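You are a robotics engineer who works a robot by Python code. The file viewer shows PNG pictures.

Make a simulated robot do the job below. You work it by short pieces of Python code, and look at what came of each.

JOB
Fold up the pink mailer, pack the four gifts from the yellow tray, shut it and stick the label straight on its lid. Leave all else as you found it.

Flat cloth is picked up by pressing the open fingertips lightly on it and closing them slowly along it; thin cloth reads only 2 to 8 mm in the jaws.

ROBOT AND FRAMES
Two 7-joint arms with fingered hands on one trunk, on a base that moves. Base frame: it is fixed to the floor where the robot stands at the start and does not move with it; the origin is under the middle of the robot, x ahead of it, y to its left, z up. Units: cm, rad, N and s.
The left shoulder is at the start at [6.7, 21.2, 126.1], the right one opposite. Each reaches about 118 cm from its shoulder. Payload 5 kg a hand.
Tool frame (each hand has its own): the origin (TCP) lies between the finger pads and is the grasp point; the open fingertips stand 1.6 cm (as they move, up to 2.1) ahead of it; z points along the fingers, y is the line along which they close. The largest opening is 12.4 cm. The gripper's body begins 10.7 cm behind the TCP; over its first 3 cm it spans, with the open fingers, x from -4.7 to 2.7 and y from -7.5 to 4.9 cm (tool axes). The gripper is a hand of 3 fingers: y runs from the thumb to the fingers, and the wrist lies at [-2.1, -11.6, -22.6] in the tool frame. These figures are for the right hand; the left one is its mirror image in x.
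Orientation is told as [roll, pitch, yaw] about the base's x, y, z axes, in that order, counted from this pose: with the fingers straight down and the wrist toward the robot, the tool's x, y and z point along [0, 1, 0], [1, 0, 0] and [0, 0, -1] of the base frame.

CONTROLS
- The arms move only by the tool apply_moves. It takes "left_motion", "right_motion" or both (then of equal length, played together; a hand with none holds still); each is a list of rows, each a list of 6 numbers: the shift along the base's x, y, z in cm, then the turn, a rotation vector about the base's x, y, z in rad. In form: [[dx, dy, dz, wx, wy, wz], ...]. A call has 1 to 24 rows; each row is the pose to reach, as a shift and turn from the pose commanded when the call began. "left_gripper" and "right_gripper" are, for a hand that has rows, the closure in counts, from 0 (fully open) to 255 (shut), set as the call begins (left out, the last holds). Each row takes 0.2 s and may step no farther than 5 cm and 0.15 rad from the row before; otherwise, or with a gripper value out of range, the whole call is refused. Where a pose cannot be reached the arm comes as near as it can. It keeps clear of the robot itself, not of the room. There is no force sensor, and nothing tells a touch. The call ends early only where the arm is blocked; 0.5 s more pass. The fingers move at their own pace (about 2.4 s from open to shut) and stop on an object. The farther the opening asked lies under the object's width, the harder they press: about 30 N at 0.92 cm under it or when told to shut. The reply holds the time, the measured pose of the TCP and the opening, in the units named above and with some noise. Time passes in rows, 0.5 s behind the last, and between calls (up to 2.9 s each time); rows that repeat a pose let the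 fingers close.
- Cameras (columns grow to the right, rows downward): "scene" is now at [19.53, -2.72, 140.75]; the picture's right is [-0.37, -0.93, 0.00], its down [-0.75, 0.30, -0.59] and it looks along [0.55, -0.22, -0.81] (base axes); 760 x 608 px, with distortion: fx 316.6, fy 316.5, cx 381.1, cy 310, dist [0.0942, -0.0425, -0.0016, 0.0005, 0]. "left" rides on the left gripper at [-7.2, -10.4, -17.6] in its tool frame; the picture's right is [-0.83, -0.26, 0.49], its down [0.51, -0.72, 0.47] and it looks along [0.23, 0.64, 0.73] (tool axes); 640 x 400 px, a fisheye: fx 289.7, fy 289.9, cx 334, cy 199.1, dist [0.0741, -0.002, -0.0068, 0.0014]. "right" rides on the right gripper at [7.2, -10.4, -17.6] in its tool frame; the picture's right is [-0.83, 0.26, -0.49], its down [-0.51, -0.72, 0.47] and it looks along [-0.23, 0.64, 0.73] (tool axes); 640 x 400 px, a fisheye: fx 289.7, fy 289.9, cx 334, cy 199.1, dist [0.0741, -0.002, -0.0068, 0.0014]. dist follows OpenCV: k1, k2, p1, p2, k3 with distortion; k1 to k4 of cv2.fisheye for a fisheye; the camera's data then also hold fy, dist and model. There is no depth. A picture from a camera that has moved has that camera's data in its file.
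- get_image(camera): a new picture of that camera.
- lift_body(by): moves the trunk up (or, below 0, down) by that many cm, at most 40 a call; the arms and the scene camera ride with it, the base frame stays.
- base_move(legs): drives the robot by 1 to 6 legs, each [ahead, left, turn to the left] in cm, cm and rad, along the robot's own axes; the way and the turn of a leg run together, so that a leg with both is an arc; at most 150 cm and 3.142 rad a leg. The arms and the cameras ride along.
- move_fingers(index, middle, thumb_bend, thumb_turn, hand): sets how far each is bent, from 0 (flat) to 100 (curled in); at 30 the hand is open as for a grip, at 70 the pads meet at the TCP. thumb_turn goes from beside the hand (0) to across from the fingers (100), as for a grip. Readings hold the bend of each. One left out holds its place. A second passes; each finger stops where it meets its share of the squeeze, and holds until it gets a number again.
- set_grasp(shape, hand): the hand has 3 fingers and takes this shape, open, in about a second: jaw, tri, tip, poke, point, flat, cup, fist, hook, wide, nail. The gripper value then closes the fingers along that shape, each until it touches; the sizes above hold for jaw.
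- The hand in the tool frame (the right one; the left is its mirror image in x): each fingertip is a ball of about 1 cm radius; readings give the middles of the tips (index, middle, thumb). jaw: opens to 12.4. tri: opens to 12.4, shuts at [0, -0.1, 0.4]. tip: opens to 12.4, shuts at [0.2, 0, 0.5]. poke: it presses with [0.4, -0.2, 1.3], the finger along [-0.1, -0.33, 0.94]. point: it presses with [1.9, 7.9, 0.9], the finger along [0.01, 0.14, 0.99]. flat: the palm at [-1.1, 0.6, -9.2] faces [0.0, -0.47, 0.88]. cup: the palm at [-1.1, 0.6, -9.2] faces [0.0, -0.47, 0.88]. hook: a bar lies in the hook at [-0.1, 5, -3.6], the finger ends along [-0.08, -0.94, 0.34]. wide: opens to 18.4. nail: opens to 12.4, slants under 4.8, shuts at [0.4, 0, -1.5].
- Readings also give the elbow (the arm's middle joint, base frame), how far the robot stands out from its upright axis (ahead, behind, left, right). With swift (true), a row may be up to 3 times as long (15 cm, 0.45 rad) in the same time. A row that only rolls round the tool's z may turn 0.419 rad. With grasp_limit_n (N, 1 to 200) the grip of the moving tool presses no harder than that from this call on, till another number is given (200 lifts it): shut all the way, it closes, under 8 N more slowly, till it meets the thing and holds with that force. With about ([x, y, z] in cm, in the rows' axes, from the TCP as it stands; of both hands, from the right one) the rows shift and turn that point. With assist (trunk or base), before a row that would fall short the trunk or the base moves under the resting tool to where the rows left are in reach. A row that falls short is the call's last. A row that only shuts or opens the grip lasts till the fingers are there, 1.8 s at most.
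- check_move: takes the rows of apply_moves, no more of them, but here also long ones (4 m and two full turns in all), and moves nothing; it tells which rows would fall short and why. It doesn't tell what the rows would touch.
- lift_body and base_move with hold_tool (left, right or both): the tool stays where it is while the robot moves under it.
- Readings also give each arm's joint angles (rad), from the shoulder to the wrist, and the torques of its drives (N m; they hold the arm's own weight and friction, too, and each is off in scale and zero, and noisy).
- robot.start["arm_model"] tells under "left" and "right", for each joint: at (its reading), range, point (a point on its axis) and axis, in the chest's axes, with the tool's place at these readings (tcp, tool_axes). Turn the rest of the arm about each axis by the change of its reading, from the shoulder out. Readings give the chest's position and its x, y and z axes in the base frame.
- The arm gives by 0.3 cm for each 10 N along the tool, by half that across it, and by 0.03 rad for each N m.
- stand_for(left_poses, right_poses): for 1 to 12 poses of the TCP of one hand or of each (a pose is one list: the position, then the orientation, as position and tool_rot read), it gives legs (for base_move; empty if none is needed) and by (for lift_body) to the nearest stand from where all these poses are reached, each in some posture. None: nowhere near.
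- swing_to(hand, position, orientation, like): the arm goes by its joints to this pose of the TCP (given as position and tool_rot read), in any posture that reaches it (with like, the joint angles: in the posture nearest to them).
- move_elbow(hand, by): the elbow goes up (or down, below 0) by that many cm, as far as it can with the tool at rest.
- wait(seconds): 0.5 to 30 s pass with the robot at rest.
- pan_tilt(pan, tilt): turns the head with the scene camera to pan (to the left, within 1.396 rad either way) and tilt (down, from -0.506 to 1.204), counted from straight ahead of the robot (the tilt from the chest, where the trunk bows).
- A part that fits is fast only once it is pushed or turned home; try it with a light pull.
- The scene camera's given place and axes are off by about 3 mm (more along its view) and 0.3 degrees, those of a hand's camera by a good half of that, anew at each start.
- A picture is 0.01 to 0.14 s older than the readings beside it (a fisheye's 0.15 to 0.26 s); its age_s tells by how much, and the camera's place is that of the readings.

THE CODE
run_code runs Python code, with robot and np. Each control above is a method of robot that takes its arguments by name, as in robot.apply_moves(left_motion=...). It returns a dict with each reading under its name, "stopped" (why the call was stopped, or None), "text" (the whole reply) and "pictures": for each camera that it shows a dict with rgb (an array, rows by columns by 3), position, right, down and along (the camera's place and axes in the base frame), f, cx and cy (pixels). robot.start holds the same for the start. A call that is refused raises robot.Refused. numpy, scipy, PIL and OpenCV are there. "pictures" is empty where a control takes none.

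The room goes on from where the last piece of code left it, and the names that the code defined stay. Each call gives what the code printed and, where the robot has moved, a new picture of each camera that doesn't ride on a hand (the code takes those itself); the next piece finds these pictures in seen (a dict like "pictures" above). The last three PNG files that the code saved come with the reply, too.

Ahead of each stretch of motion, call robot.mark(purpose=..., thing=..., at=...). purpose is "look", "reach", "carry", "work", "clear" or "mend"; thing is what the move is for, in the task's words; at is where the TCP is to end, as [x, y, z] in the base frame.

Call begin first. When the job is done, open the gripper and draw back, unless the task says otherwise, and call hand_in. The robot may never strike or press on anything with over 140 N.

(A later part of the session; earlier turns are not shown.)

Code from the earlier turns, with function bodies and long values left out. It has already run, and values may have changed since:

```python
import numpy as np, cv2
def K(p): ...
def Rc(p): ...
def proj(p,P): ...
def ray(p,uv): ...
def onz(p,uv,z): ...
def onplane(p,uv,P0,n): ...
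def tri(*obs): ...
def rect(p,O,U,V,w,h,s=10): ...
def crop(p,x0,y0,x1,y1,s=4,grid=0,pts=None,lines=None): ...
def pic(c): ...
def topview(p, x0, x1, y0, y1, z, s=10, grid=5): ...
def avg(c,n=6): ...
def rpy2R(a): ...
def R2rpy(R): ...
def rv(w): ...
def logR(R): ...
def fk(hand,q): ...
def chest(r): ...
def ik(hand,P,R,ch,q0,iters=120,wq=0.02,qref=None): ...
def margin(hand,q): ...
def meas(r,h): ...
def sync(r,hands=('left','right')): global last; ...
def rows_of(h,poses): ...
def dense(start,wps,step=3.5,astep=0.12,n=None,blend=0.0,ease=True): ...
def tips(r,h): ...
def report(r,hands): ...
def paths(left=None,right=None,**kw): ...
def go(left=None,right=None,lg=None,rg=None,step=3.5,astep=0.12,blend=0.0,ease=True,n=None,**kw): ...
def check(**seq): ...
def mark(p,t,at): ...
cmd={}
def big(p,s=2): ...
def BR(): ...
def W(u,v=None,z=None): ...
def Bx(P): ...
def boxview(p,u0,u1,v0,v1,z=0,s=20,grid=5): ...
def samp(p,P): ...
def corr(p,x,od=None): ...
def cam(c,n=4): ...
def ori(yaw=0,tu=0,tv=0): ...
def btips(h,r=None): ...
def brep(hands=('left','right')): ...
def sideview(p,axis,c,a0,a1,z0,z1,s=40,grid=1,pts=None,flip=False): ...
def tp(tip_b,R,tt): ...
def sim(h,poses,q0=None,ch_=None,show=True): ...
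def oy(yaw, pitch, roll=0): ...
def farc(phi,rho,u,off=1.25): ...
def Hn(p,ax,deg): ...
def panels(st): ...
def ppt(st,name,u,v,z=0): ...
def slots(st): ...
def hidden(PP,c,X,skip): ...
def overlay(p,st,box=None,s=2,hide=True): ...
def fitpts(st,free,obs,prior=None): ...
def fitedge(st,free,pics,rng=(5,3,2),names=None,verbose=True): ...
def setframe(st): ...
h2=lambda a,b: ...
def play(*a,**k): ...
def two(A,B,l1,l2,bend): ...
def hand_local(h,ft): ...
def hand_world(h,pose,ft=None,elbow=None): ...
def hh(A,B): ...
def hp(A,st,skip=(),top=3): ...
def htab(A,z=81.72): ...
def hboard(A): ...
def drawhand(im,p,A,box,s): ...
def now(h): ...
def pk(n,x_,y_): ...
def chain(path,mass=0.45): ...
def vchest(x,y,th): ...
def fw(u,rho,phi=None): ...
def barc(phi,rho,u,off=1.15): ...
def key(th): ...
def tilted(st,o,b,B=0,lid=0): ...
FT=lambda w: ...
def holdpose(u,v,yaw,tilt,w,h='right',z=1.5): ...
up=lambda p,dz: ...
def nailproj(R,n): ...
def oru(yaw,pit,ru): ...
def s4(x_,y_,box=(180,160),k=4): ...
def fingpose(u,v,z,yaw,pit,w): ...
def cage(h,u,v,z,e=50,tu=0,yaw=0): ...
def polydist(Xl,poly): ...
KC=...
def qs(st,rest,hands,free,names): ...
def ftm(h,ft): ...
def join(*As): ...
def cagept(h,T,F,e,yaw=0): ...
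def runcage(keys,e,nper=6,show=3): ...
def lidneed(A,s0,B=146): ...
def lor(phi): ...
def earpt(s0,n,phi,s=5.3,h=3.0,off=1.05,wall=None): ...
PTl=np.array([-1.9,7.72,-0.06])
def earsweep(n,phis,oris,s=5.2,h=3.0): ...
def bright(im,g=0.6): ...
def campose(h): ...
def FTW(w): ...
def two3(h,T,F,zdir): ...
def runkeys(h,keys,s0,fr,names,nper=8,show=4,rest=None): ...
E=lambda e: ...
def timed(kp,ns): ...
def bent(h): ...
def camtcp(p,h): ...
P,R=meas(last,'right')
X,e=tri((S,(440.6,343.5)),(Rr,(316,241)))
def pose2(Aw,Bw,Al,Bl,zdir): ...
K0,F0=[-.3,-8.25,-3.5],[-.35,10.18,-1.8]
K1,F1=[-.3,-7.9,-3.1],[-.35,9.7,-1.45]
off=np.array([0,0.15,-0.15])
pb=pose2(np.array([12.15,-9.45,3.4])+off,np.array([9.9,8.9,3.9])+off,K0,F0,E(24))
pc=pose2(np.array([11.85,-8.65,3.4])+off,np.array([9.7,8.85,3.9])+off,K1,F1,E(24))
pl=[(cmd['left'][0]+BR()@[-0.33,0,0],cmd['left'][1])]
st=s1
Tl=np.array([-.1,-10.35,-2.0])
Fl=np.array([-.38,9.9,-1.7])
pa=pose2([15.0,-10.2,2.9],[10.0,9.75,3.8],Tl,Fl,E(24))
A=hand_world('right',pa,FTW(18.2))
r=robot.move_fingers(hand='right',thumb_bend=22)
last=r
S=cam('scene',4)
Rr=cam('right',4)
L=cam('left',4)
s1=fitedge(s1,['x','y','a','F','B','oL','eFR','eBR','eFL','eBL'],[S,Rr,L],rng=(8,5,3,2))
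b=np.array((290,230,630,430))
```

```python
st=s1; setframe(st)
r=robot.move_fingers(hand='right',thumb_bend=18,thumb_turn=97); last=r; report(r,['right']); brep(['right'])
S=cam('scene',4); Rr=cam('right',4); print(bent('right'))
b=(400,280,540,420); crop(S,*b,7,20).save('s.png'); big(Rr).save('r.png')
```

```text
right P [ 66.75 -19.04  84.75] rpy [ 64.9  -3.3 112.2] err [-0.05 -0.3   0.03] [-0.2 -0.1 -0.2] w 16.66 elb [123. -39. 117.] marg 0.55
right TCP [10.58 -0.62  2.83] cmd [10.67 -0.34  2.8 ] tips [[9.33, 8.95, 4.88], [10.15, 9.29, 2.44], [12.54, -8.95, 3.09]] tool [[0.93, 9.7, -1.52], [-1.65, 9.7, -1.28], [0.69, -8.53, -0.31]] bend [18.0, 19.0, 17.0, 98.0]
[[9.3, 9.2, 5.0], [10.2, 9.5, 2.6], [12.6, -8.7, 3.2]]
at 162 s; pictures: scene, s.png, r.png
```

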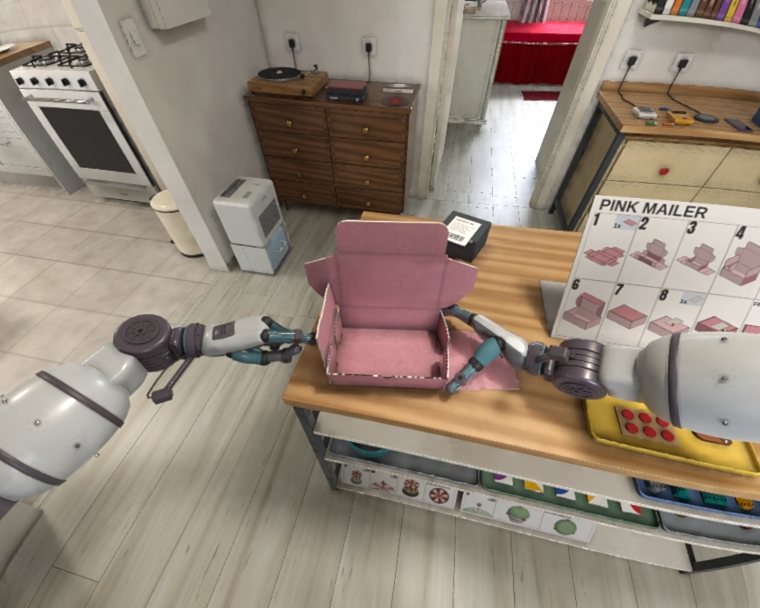

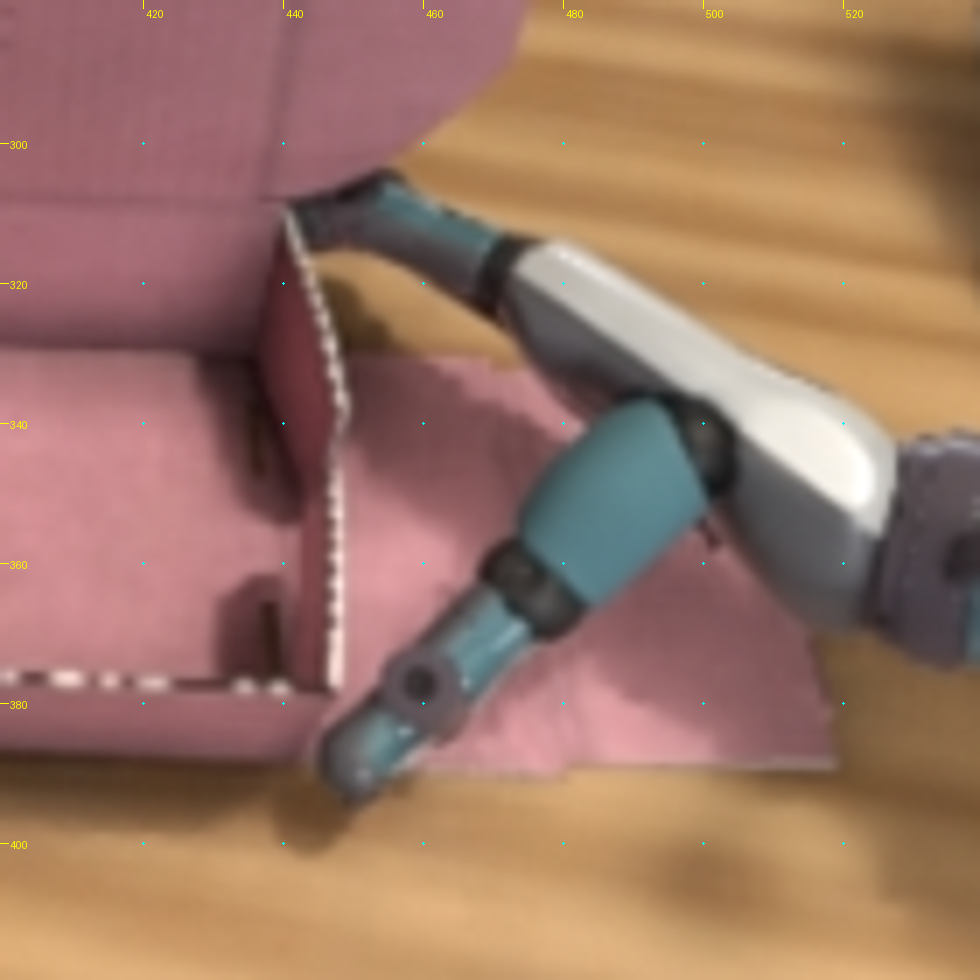

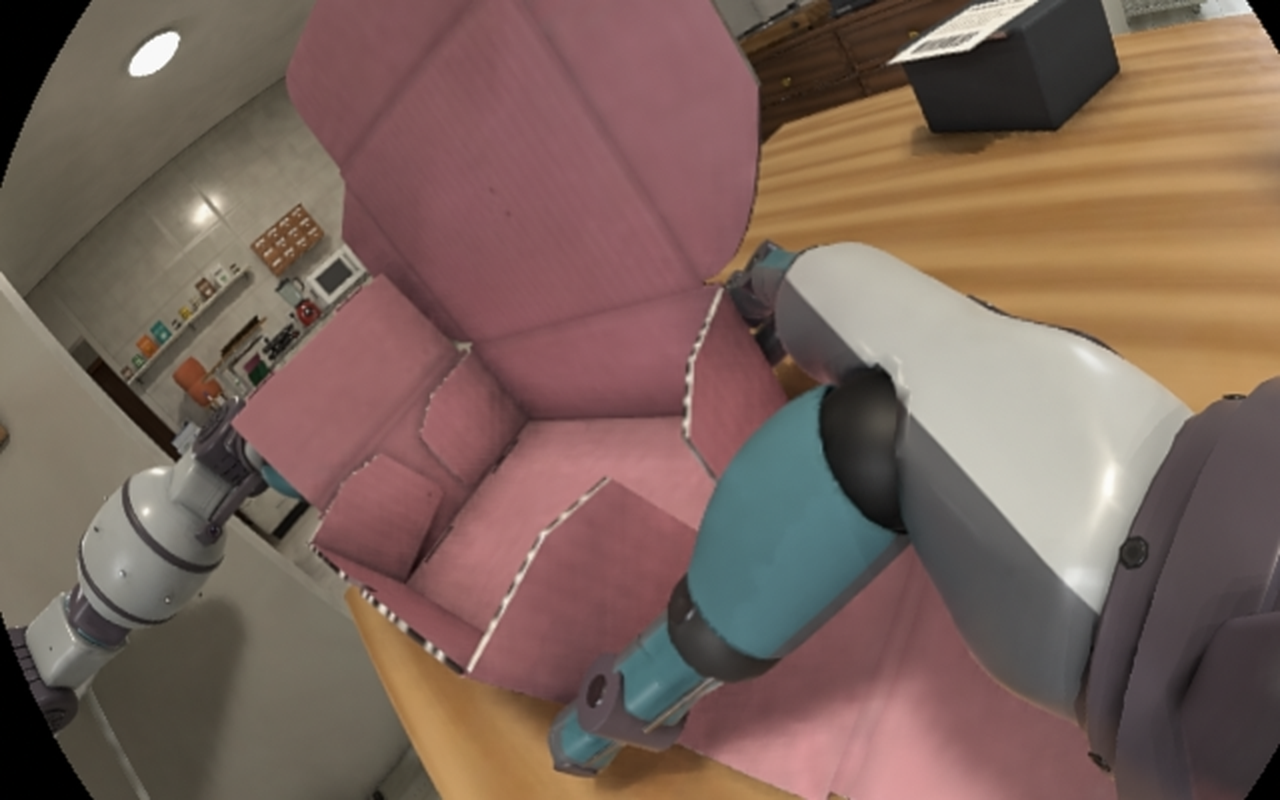

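```python
ft=np.array(last['right_fingertips']); Tl=ft[2]; Fl=ft[:2].mean(0); off=np.array([0.08,0.27,-0.05])
pa=pose2(np.array([12.1,-9.35,2.4])+off,np.array([9.8,8.85,3.7])+off,Tl,Fl,E(24))
pb=pose2(np.array([10.9,-9.4,2.3])+off,np.array([9.9,8.85,3.7])+off,Tl,Fl,E(24))
A=hand_world('right',pb,ft); print(htab(A),Bx(A[1][A[0]=='wrist'][0]).round(1),Bx(A[1][[10,21,32]]).round(2).tolist())
mark('work','pink mailer: hold the front and back walls upright',pb[0])
r=play(right=timed([cmd['right'],pa,pb],[1,2]),grasp_limit_n=12); brep(['right'])
S=cam('scene',4); Rr=cam('right',4); L=cam('left',4)
s1=dict(st); s1.update(B=89,F=83)
s1=fitedge(s1,['x','y','a','F','B','oL','eFR','eBR','eFL','eBL'],[S,Rr,L],rng=(8,5,3,2))
b=(400,280,540,420); crop(S,*b,7,20).save('s.png'); overlay(Rr,s1).save('r.png')
```

```text
(1.4, 'thumb') [ 32.7 -10.    8.6] [[9.58, 8.92, 4.87], [10.39, 9.28, 2.43], [10.98, -9.11, 2.25]]
right P [ 66.08 -19.3   84.47] rpy [ 65.6  -6.  106.7] err [ 0.05 -0.14  0.16] [-0.   0.1  0.2] w 16.78 elb [124. -42. 112.] marg 0.51
right TCP [ 9.88 -0.77  2.55] cmd [ 9.85 -0.62  2.39] tips [[9.58, 8.77, 5.02], [10.38, 9.14, 2.59], [10.98, -9.31, 2.68]] tool [[0.93, 9.7, -1.52], [-1.65, 9.7, -1.28], [0.96, -8.55, -0.36]] bend [17.0, 19.0, 17.0, 96.0]
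x=56.15(0.01) y=-20.02(0.02) a=8.78(0.05) F=82.33(0.25) B=91.91(0.09) oL=89.77(0.15) eFR=86.74(0.58) eBR=80.51(0.45) eFL=93.46(0.67) eBL=87.88(1.18) | n 1260 med 0.52
at 163 s; pictures: scene, s.png, r.png
```

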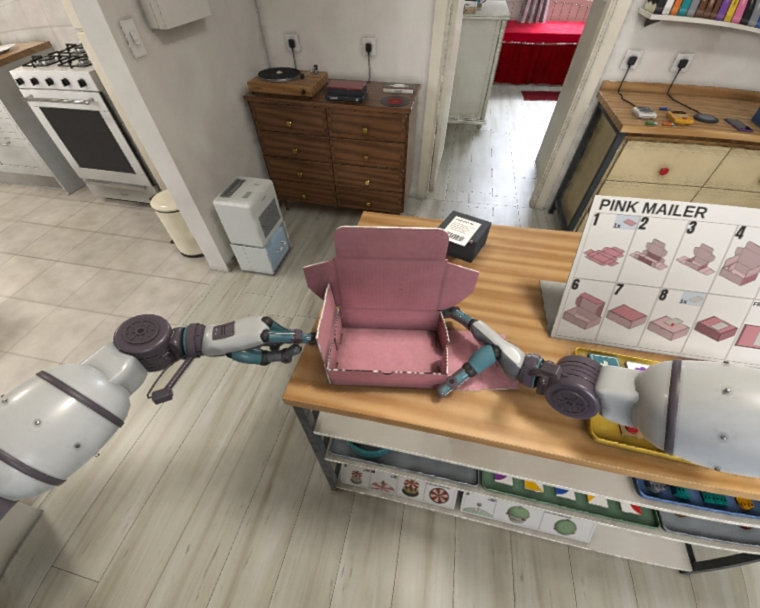

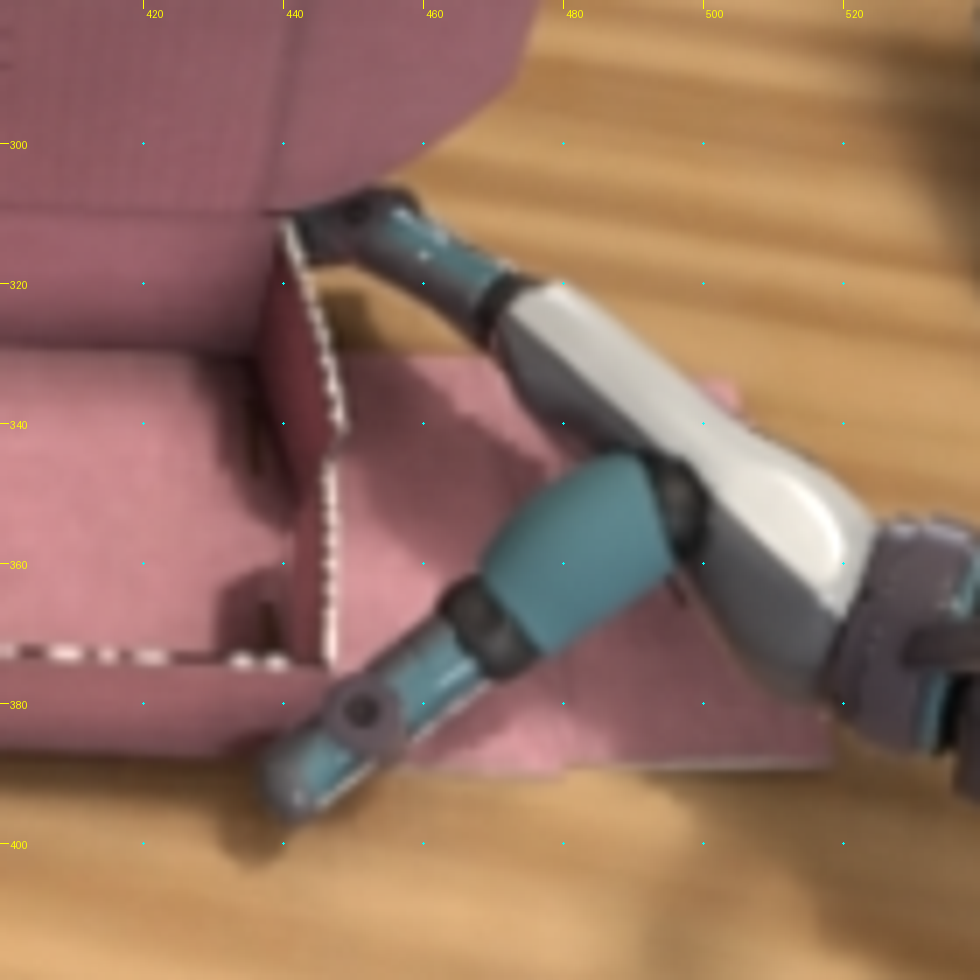

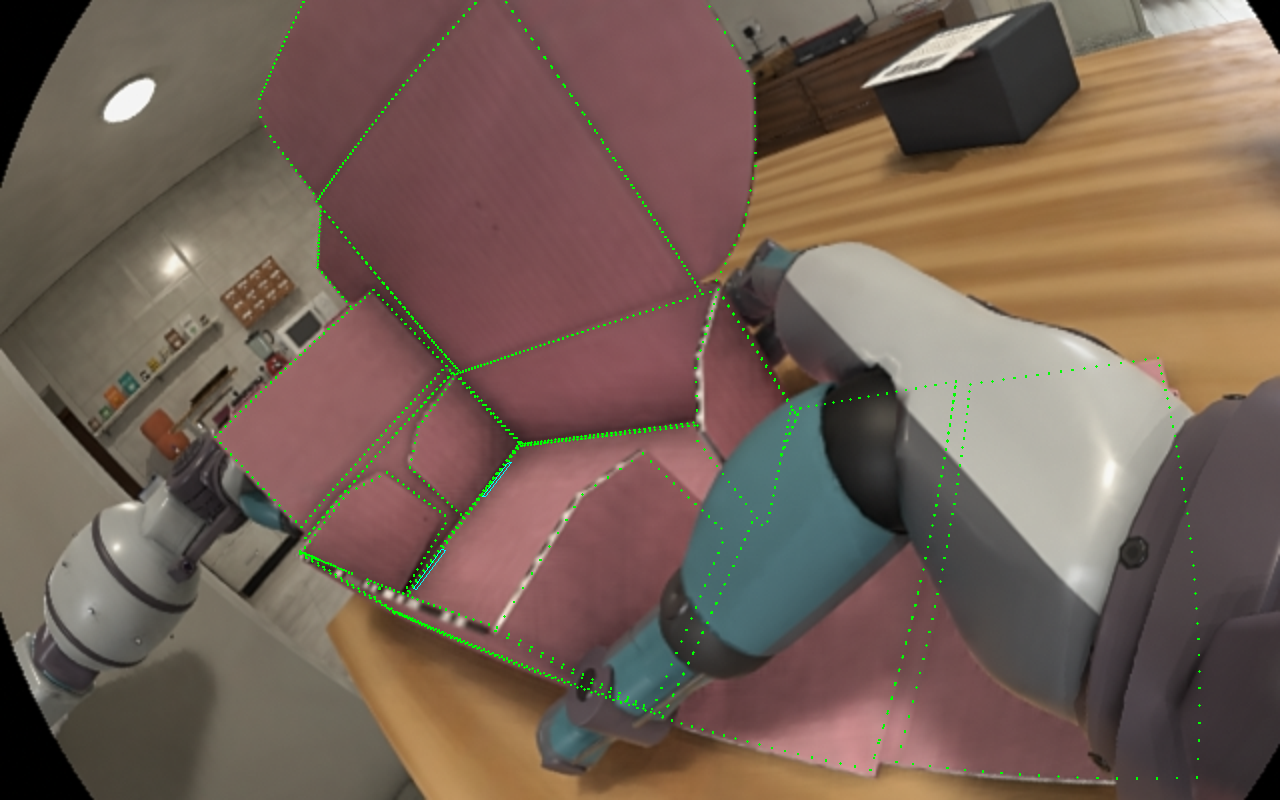

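```python
st=s1; setframe(st)
r=robot.move_fingers(hand='right',thumb_bend=23,thumb_turn=97); last=r; report(r,['right']); brep()
S=cam('scene',4); Rr=cam('right',4); L=cam('left',4)
s1=dict(st); s1.update(F=88)
s1=fitedge(s1,['x','y','a','F','B','oL','eFR','eBR','eFL','eBL'],[S,Rr,L],rng=(8,5,3,2))
b=np.array((290,230,630,430)); overlay(S,s1,tuple(b),4).save('s.png'); overlay(Rr,s1).save('r.png');overlay(L,s1).save('l.png')
```

```text
right P [ 66.04 -19.29  84.45] rpy [ 65.7  -6.  106.5] err [ 0.01 -0.13  0.14] [-0.   0.1 -0.1] w 16.37 elb [125. -43. 112.] marg 0.5
left TCP [-19.2   -2.19   2.83] cmd [-18.97  -1.96   1.1 ] tips [[-13.06, -2.4, 8.34], [-24.69, -2.2, 7.32], [-18.09, -4.13, 7.76]] tool [[-1.98, 8.01, -0.13], [1.42, -0.88, -6.9], [-2.25, 3.68, -3.27]] bend [27.0, 100.0, 100.0, 87.0]
right TCP [ 9.89 -0.79  2.53] cmd [ 9.9  -0.65  2.39] tips [[9.62, 8.76, 5.01], [10.42, 9.12, 2.58], [10.55, -9.06, 2.86]] tool [[0.93, 9.7, -1.52], [-1.65, 9.7, -1.28], [1.28, -8.21, -0.08]] bend [18.0, 19.0, 19.0, 93.0]
x=56.08(0.02) y=-20.00(0.02) a=8.96(0.07) F=88.52(0.24) B=92.03(0.08) oL=90.02(0.16) eFR=87.58(0.51) eBR=80.14(0.47) eFL=93.01(0.58) eBL=81.79(4.69) | n 1205 med 0.49
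at 164 s; pictures: scene, s.png, r.png, l.png
```

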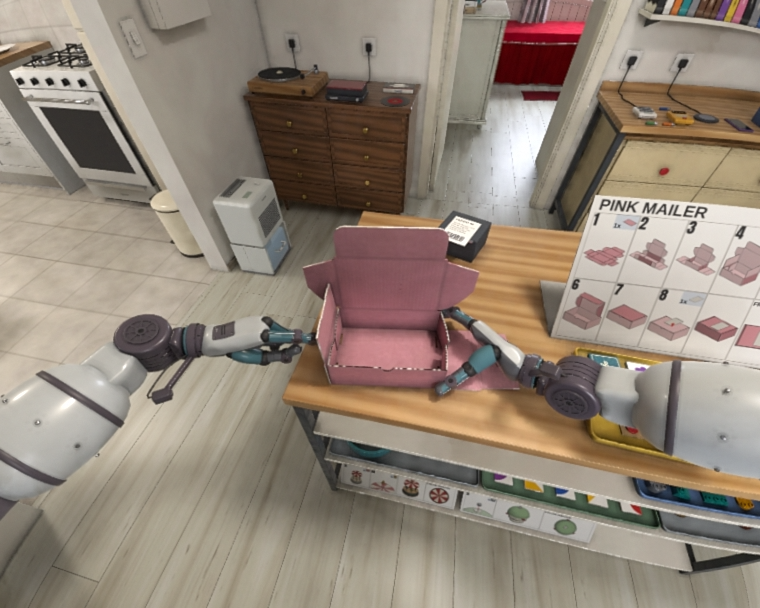

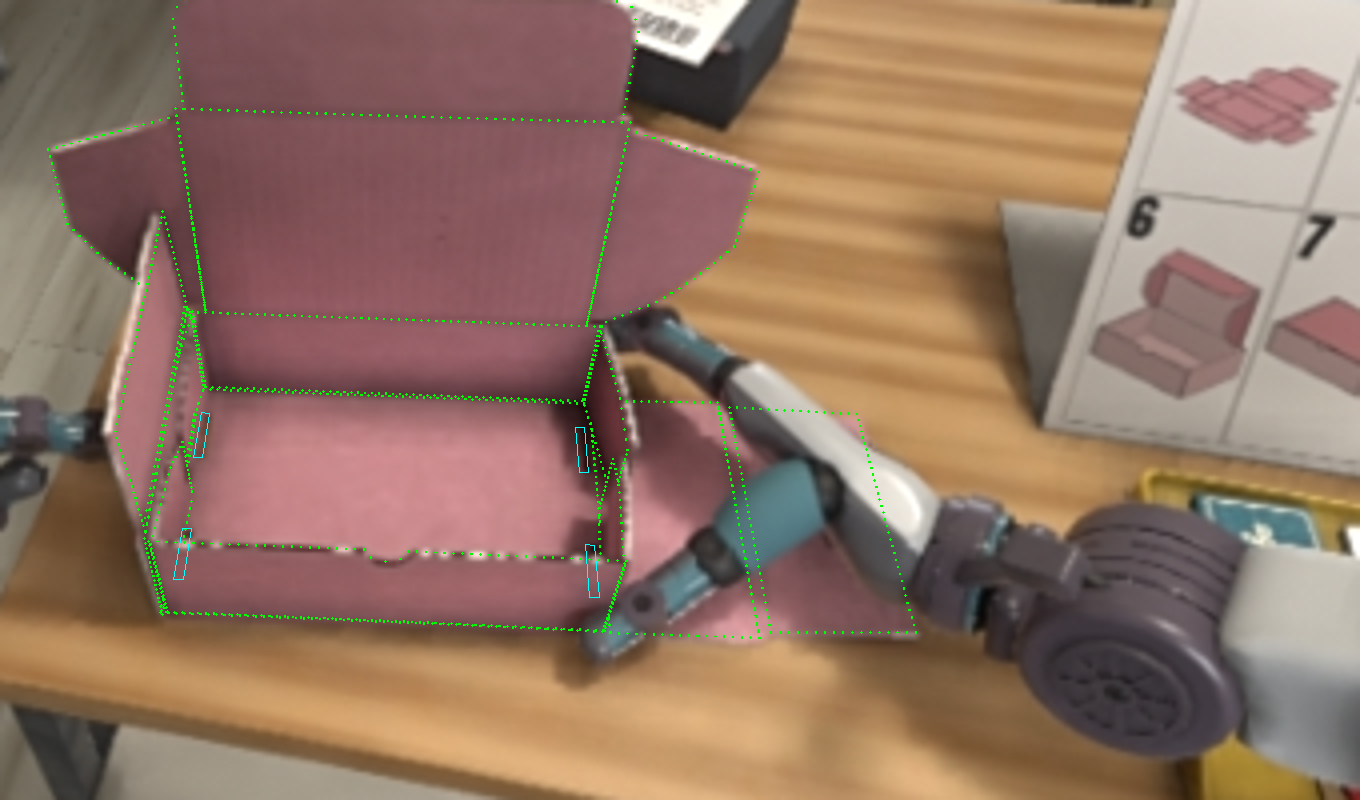

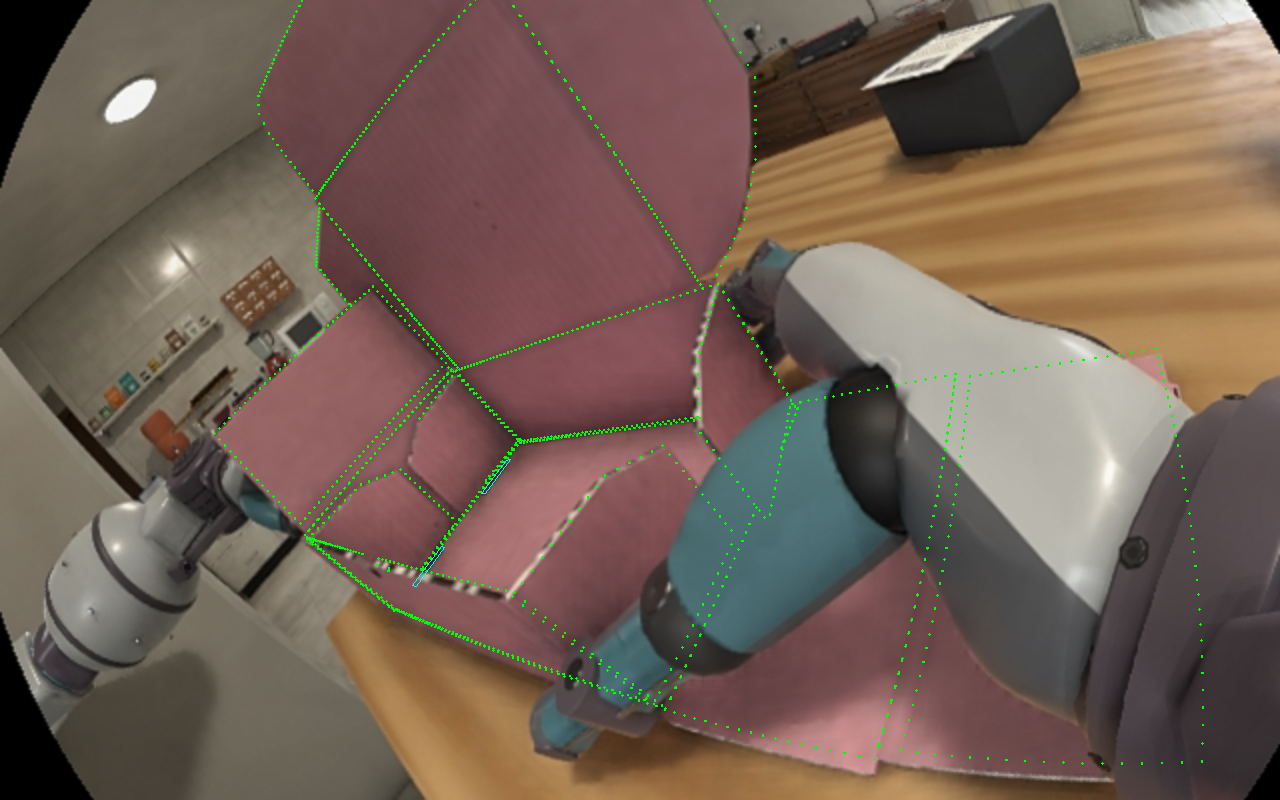

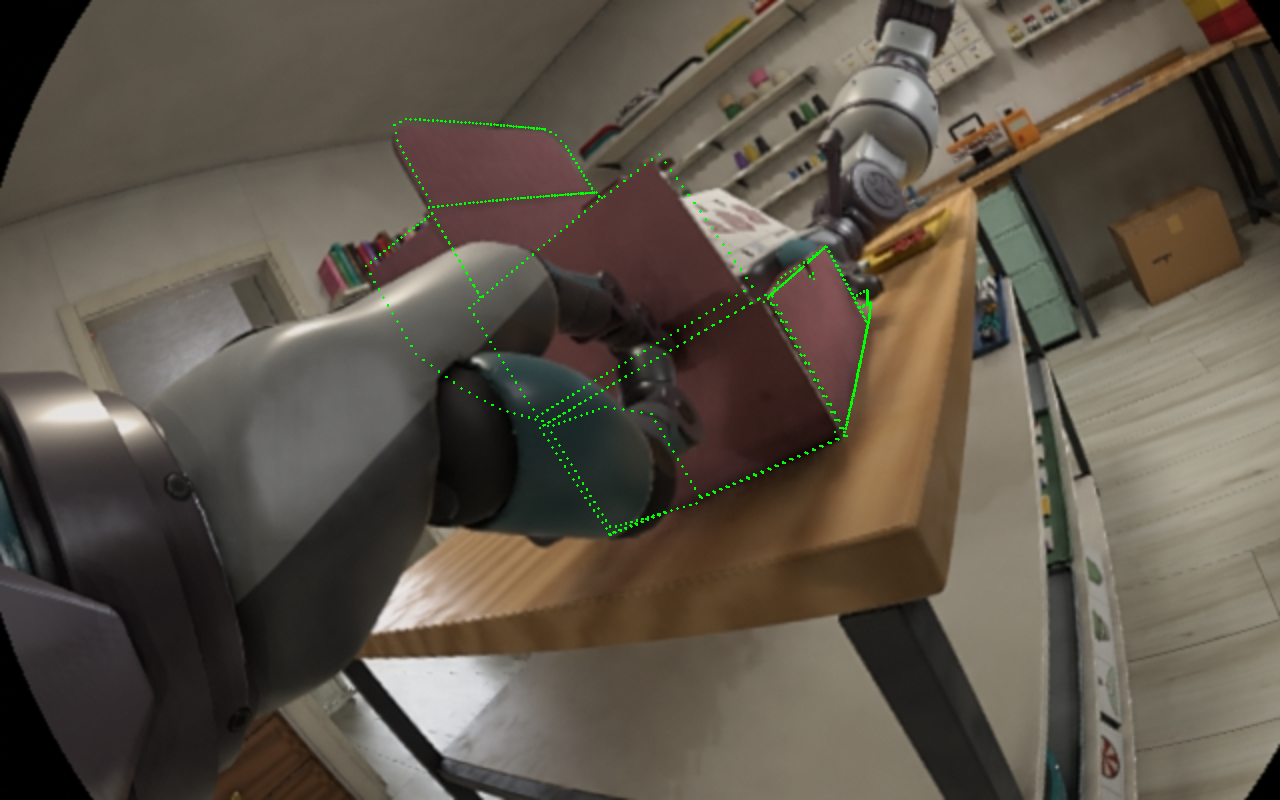

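```python
st=s1; st.update(eBL=90,b1L=-1,b2L=-2); setframe(st)
src=open('lib6.py').read().replace("x0+9))","np.minimum(x0+9,[max(91.0,st[k]+1e-3) if k[0]=='o' else 1e3 for k in free])))"); open('lib6.py','w').write(src); exec(src); exec(open('lib7.py').read())
def rollpose(h,T,pit,w,yaw=90,v=None):
    """T: thumb tip as (|u|, z); pitch; opening"""
    m=1 if h=='right' else -1; R=oy(m*yaw,pit); ft=ftm(h,FTW(w))
    return tp([m*T[0],-0.4 if v is None else v,T[1]],R,ft[2])
def runroll(h,keys,s0,rest,nper=10,show=5):
    n='L' if h=='left' else 'R'; K_=np.array(keys,float); t=np.linspace(0,len(K_)-1,(len(K_)-1)*nper+1); hands=[];inf=[]
    for x in t:
        k=np.array([np.interp(x,np.arange(len(K_)),K_[:,i]) for i in range(K_.shape[1])])
        p=rollpose(h,k[:2],k[2],k[3],k[4],k[5]); hands.append(hand_world(h,p,ftm(h,FTW(k[3])))); inf.append(x)
    fr=['o'+n,'b1'+n,'b2'+n]; o=qs(s0,rest,hands,fr,['o'+n,'br'+n,'i'+n])
    for i in range(0,len(o),show):
        s,_,c=o[i]; T=panels(s)['i'+n][0]; rho=abs(((hands[i][1][10]-T[:3,3])@T[:3,:3])[0])-19.64
        print('k %.1f'%inf[i],[round(s[k]) for k in fr],'rho %.1f'%rho,Bx(hands[i][1][10])[[0,2]].round(1),c,htab(hands[i]),hp(hands[i],s,skip=('o'+n,'br'+n,'i'+n),top=1))
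    return o
s0=dict(st); s0.update(oL=46,b1L=0,b2L=0,B=90,F=90)
# |u|, z, pitch, opening, yaw, v
keys=[(28.5,0.2,58,5.5,78,-1.7),(24.5,2.4,58,5.5,78,-1.7),(19.3,4.4,59,5.5,79,-1.6),(12.9,4.4,58,5.5,82,-1.2),(12.85,4.5,35,5.5,86,-.7),(12.85,4.4,15,5.5,90,-.4),(12.85,4.0,3,5.5,90,-.4),(12.8,3.2,0,0.9,90,-.4)]
KC.update(oL=.4,b1L=.3,b2L=.3); rest=dict(s0); rest['oL']=43
o=runroll('left',keys,s0,rest,nper=16,show=8)
```

```text
k 0.0 [45, 0, 0] rho 5.6 [-24.3   6.5] [] (7.3, 'index') [(11.5, 'middle', 'dL')]
k 0.5 [43, 0, 0] rho 4.9 [-22.3   7.6] [] (6.1, 'thumb') [(9.6, 'middle', 'dL')]
k 1.0 [49, 4, 3] rho 4.1 [-20.3   8.7] [] (4.6, 'thumb') [(8.0, 'middle', 'dL')]
k 1.5 [58, 7, 6] rho 3.3 [-17.8   9.8] [('iL', 'index', 10, 0.6)] (3.3, 'thumb') [(6.3, 'index', 'eFL')]
k 2.0 [69, 12, 10] rho 3.1 [-15.2  10.8] [('iL', 'index', 10, 1.0)] (3.5, 'thumb') [(4.8, 'index', 'eFL')]
k 2.5 [82, 24, 17] rho 2.6 [-12.   10.8] [('iL', 'index', 10, 1.8)] (3.3, 'thumb') [(3.1, 'index', 'eFL')]
k 3.0 [88, 38, 31] rho 3.7 [-8.7 10.7] [('oL', 'thumb', 32, 4.1)] (3.3, 'thumb') [(0.7, 'thumb', 'eFL')]
k 3.5 [88, 43, 37] rho 4.1 [-7.5  9.9] [('oL', 'thumb', 32, 1.8), ('iL', 'index', 10, 1.7)] (3.6, 'thumb') [(0.7, 'thumb', 'eFL')]
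k 4.0 [89, 50, 44] rho 4.7 [-6.6  8.7] [('oL', 'thumb', 32, 2.3), ('iL', 'index', 10, 0.4), ('iL', 'middle', 21, 1.4)] (3.6, 'thumb') [(0.7, 'thumb', 'eBL')]
k 4.5 [89, 56, 51] rho 5.2 [-5.9  7.6] [('oL', 'thumb', 32, 2.8), ('iL', 'middle', 21, 1.7)] (3.6, 'thumb') [(0.6, 'thumb', 'eBL')]
k 5.0 [88, 61, 56] rho 5.8 [-5.5  6.3] [('oL', 'thumb', 32, 3.1), ('iL', 'index', 10, 0.7), ('iL', 'middle', 21, 1.0)] (3.5, 'thumb') [(0.6, 'thumb', 'eBL')]
k 5.5 [88, 64, 60] rho 6.3 [-5.4  5.3] [('oL', 'thumb', 32, 3.4), ('iL', 'index', 10, 0.6), ('iL', 'middle', 21, 1.0)] (3.3, 'thumb') [(0.6, 'thumb', 'eBL')]
k 6.0 [88, 67, 64] rho 6.8 [-5.3  4.3] [('oL', 'thumb', 32, 3.7), ('iL', 'index', 10, 0.6), ('iL', 'middle', 21, 0.9)] (3.1, 'thumb') [(0.6, 'thumb', 'eBL')]
k 6.5 [88, 77, 74] rho 5.3 [-7.6  3.6] [('oL', 'thumb', 32, 5.7), ('iL', 'index', 10, 1.0), ('iL', 'middle', 21, 1.2)] (2.7, 'thumb') [(0.5, 'thumb', 'eBL')]
k 7.0 [87, 89, 88] rho 4.5 [-9.8  3.1] [('oL', 'thumb', 32, 8.4), ('iL', 'index', 10, 1.6), ('iL', 'middle', 21, 1.6)] (2.3, 'thumb') [(0.0, 'index', 'eFL')]
at 164 s; pictures: none, as the robot has not moved
```

```python
vt=float(Bx(cmd['left'][0]+cmd['left'][1]@PTl)[1]); print(Bx(cmd['left'][0]+cmd['left'][1]@PTl))
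yw=-74.4
rel=[([-13.0,vt,7.8],41),([-14.9,vt,7.5],46),([-16.8,vt,6.8],51),([-18.4,vt,5.9],55),([-21.5,vt,5.6],57),([-25.0,vt,6.6],58)]
wl=[tp(t,oru(yw,p,0),PTl) for t,p in rel]
pl=dense(cmd['left'],wl,step=1.5,astep=0.07,blend=0.5); o=sim('left',pl); print(len(pl),[htab(hand_world('left',p))[0] for p in pl])
mark('clear','pink mailer: left side wall',pl[-1][0]); r=play(left=pl)
r=robot.set_grasp(shape='jaw',hand='left'); last=r; brep()
S=cam('scene',4); Rr=cam('right',4); L=cam('left',4)
s1=dict(st); s1.update(oL=48,eFL=85,eBL=86,B=90,F=89,b1L=1,b2L=1)
s1=fitedge(s1,['x','y','a','F','B','oL','b1L','eFL','eBL'],[S,Rr,L],rng=(10,7,5,3,2))
b=np.array((220,230,560,430)); overlay(S,s1,tuple(b),4).save('s.png'); overlay(Rr,s1).save('r.png');overlay(L,s1).save('l.png')
```

```text
[-12.58320268  -2.14090031   5.9       ]
left maxerr 0.0 min margins [1.63 1.18 2.16 0.66 0.36 0.75 1.27] elbow end [ 10. -78.  92.] min z 91.0
11 [3.3, 4.2, 3.8, 3.4, 3.4, 4.0, 5.2, 5.6, 6.6, 7.5, 7.9]
left P [ 27.19 -26.04  81.84] rpy [ -0.2 -57.9  24.8] err [-0.06 -0.08 -0.1 ] [-0.1  0.   0.1] w 0.0 elb [ 10. -78.  92.] marg 0.36
left TCP [-29.49  -1.45  -0.09] cmd [-29.4   -1.4    0.02] tips [[-25.28, -1.06, 5.72], [-26.31, 1.05, 4.93], [-32.51, -2.48, -6.05]] tool [[-0.77, 7.13, 0.43], [1.54, 6.24, 0.49], [-0.16, -6.75, 0.46]] bend [30.0, 36.0, 32.0, 97.0]
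right TCP [ 9.95 -0.66  2.29] cmd [ 9.96 -0.72  2.39] tips [[9.76, 8.83, 4.68], [10.54, 9.24, 2.31], [10.47, -8.72, 2.67]] tool [[0.87, 9.63, -1.52], [-1.65, 9.7, -1.28], [1.3, -7.98, -0.03]] bend [18.0, 19.0, 23.0, 92.0]
x=55.79(0.01) y=-19.69(0.01) a=8.54(0.05) F=90.24(0.24) B=92.80(0.08) oL=44.15(0.64) b1L=4.95(1.47) eFL=91.06(0.67) eBL=88.09(0.87) | n 1204 med 0.46
at 168 s; pictures: scene, s.png, r.png, l.png
```

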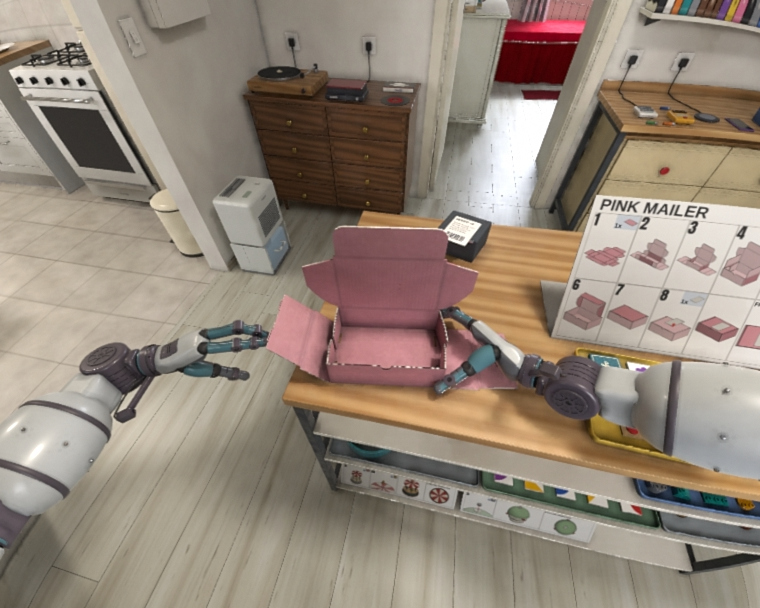

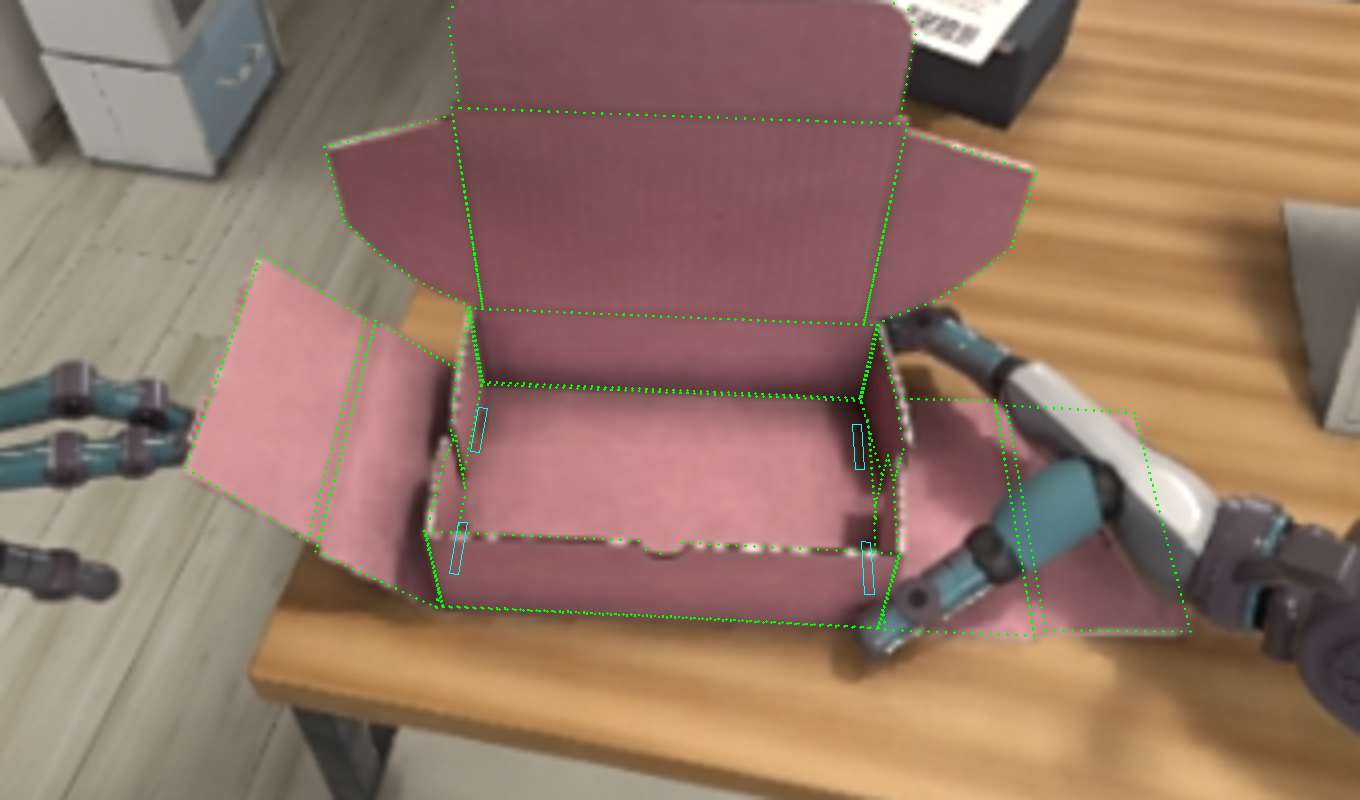

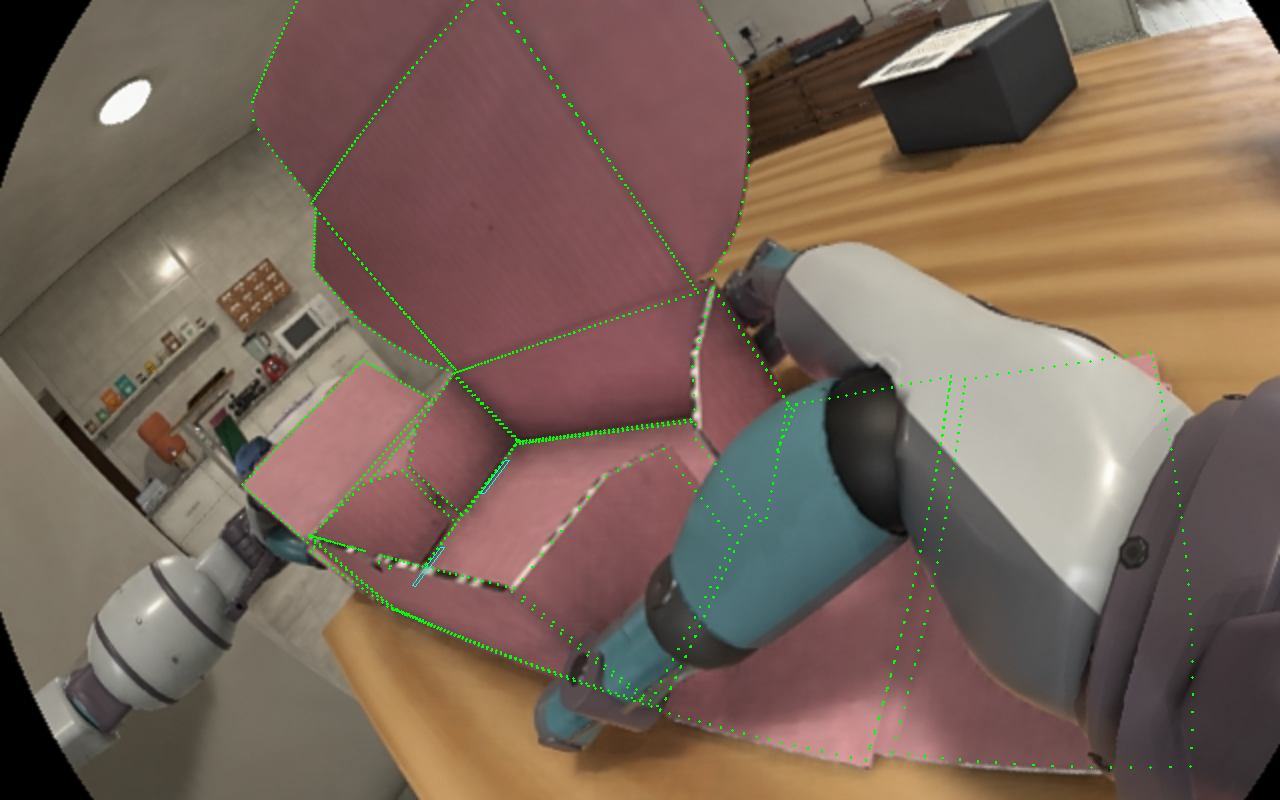

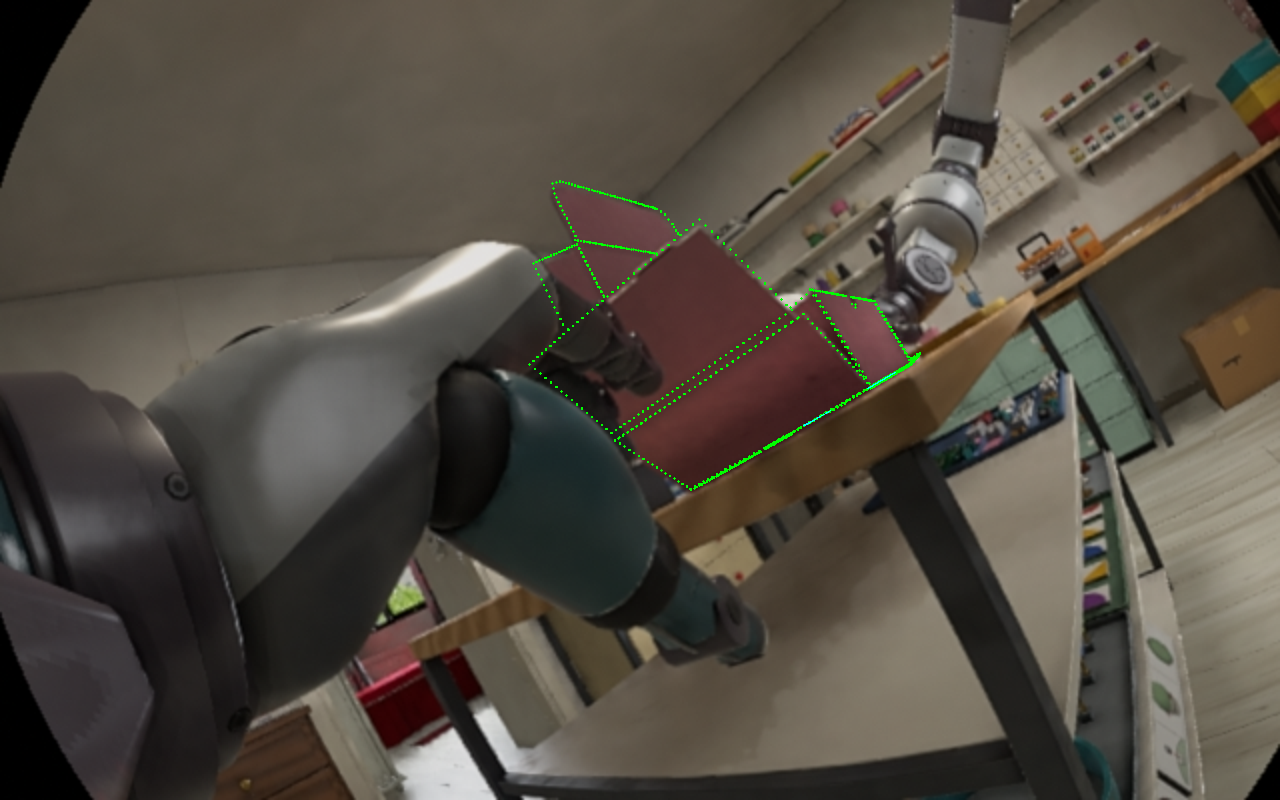

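```python
st=s1; setframe(st)
r=robot.move_fingers(hand='right',index=15,middle=20); last=r; brep()
S=cam('scene',4); Rr=cam('right',4); L=cam('left',4)
s1=dict(st); s1.update(B=89,F=88)
s1=fitedge(s1,['x','y','a','F','B','lid','oL','b1L','eFL','eBL'],[S,Rr,L],rng=(6,4,3,2))
b=np.array((220,230,560,430)); overlay(S,s1,tuple(b),4).save('s.png'); overlay(Rr,s1).save('r.png')
```

```text
left TCP [-29.24  -2.01  -0.11] cmd [-29.15  -1.96   0.02] tips [[-25.04, -1.59, 5.7], [-25.69, 0.69, 5.61], [-32.76, -3.08, -6.32]] tool [[-0.77, 7.13, 0.43], [1.6, 7.06, 0.48], [-0.04, -7.21, 0.18]] bend [30.0, 30.0, 30.0, 97.0]
right TCP [10.17 -0.98  2.42] cmd [10.21 -1.    2.39] tips [[9.49, 8.29, 4.82], [10.13, 8.19, 2.1], [10.84, -9.13, 2.83]] tool [[1.08, 9.48, -1.12], [-1.63, 9.01, -0.57], [1.31, -8.08, -0.12]] bend [19.0, 21.0, 18.0, 92.0]
x=55.71(0.01) y=-20.36(0.02) a=10.12(0.06) F=90.20(0.28) B=92.19(0.26) lid=-0.27(0.37) oL=43.42(0.63) b1L=4.82(1.41) eFL=90.67(0.74) eBL=87.64(0.86) | n 1187 med 0.49
at 170 s; pictures: scene, s.png, r.png
```

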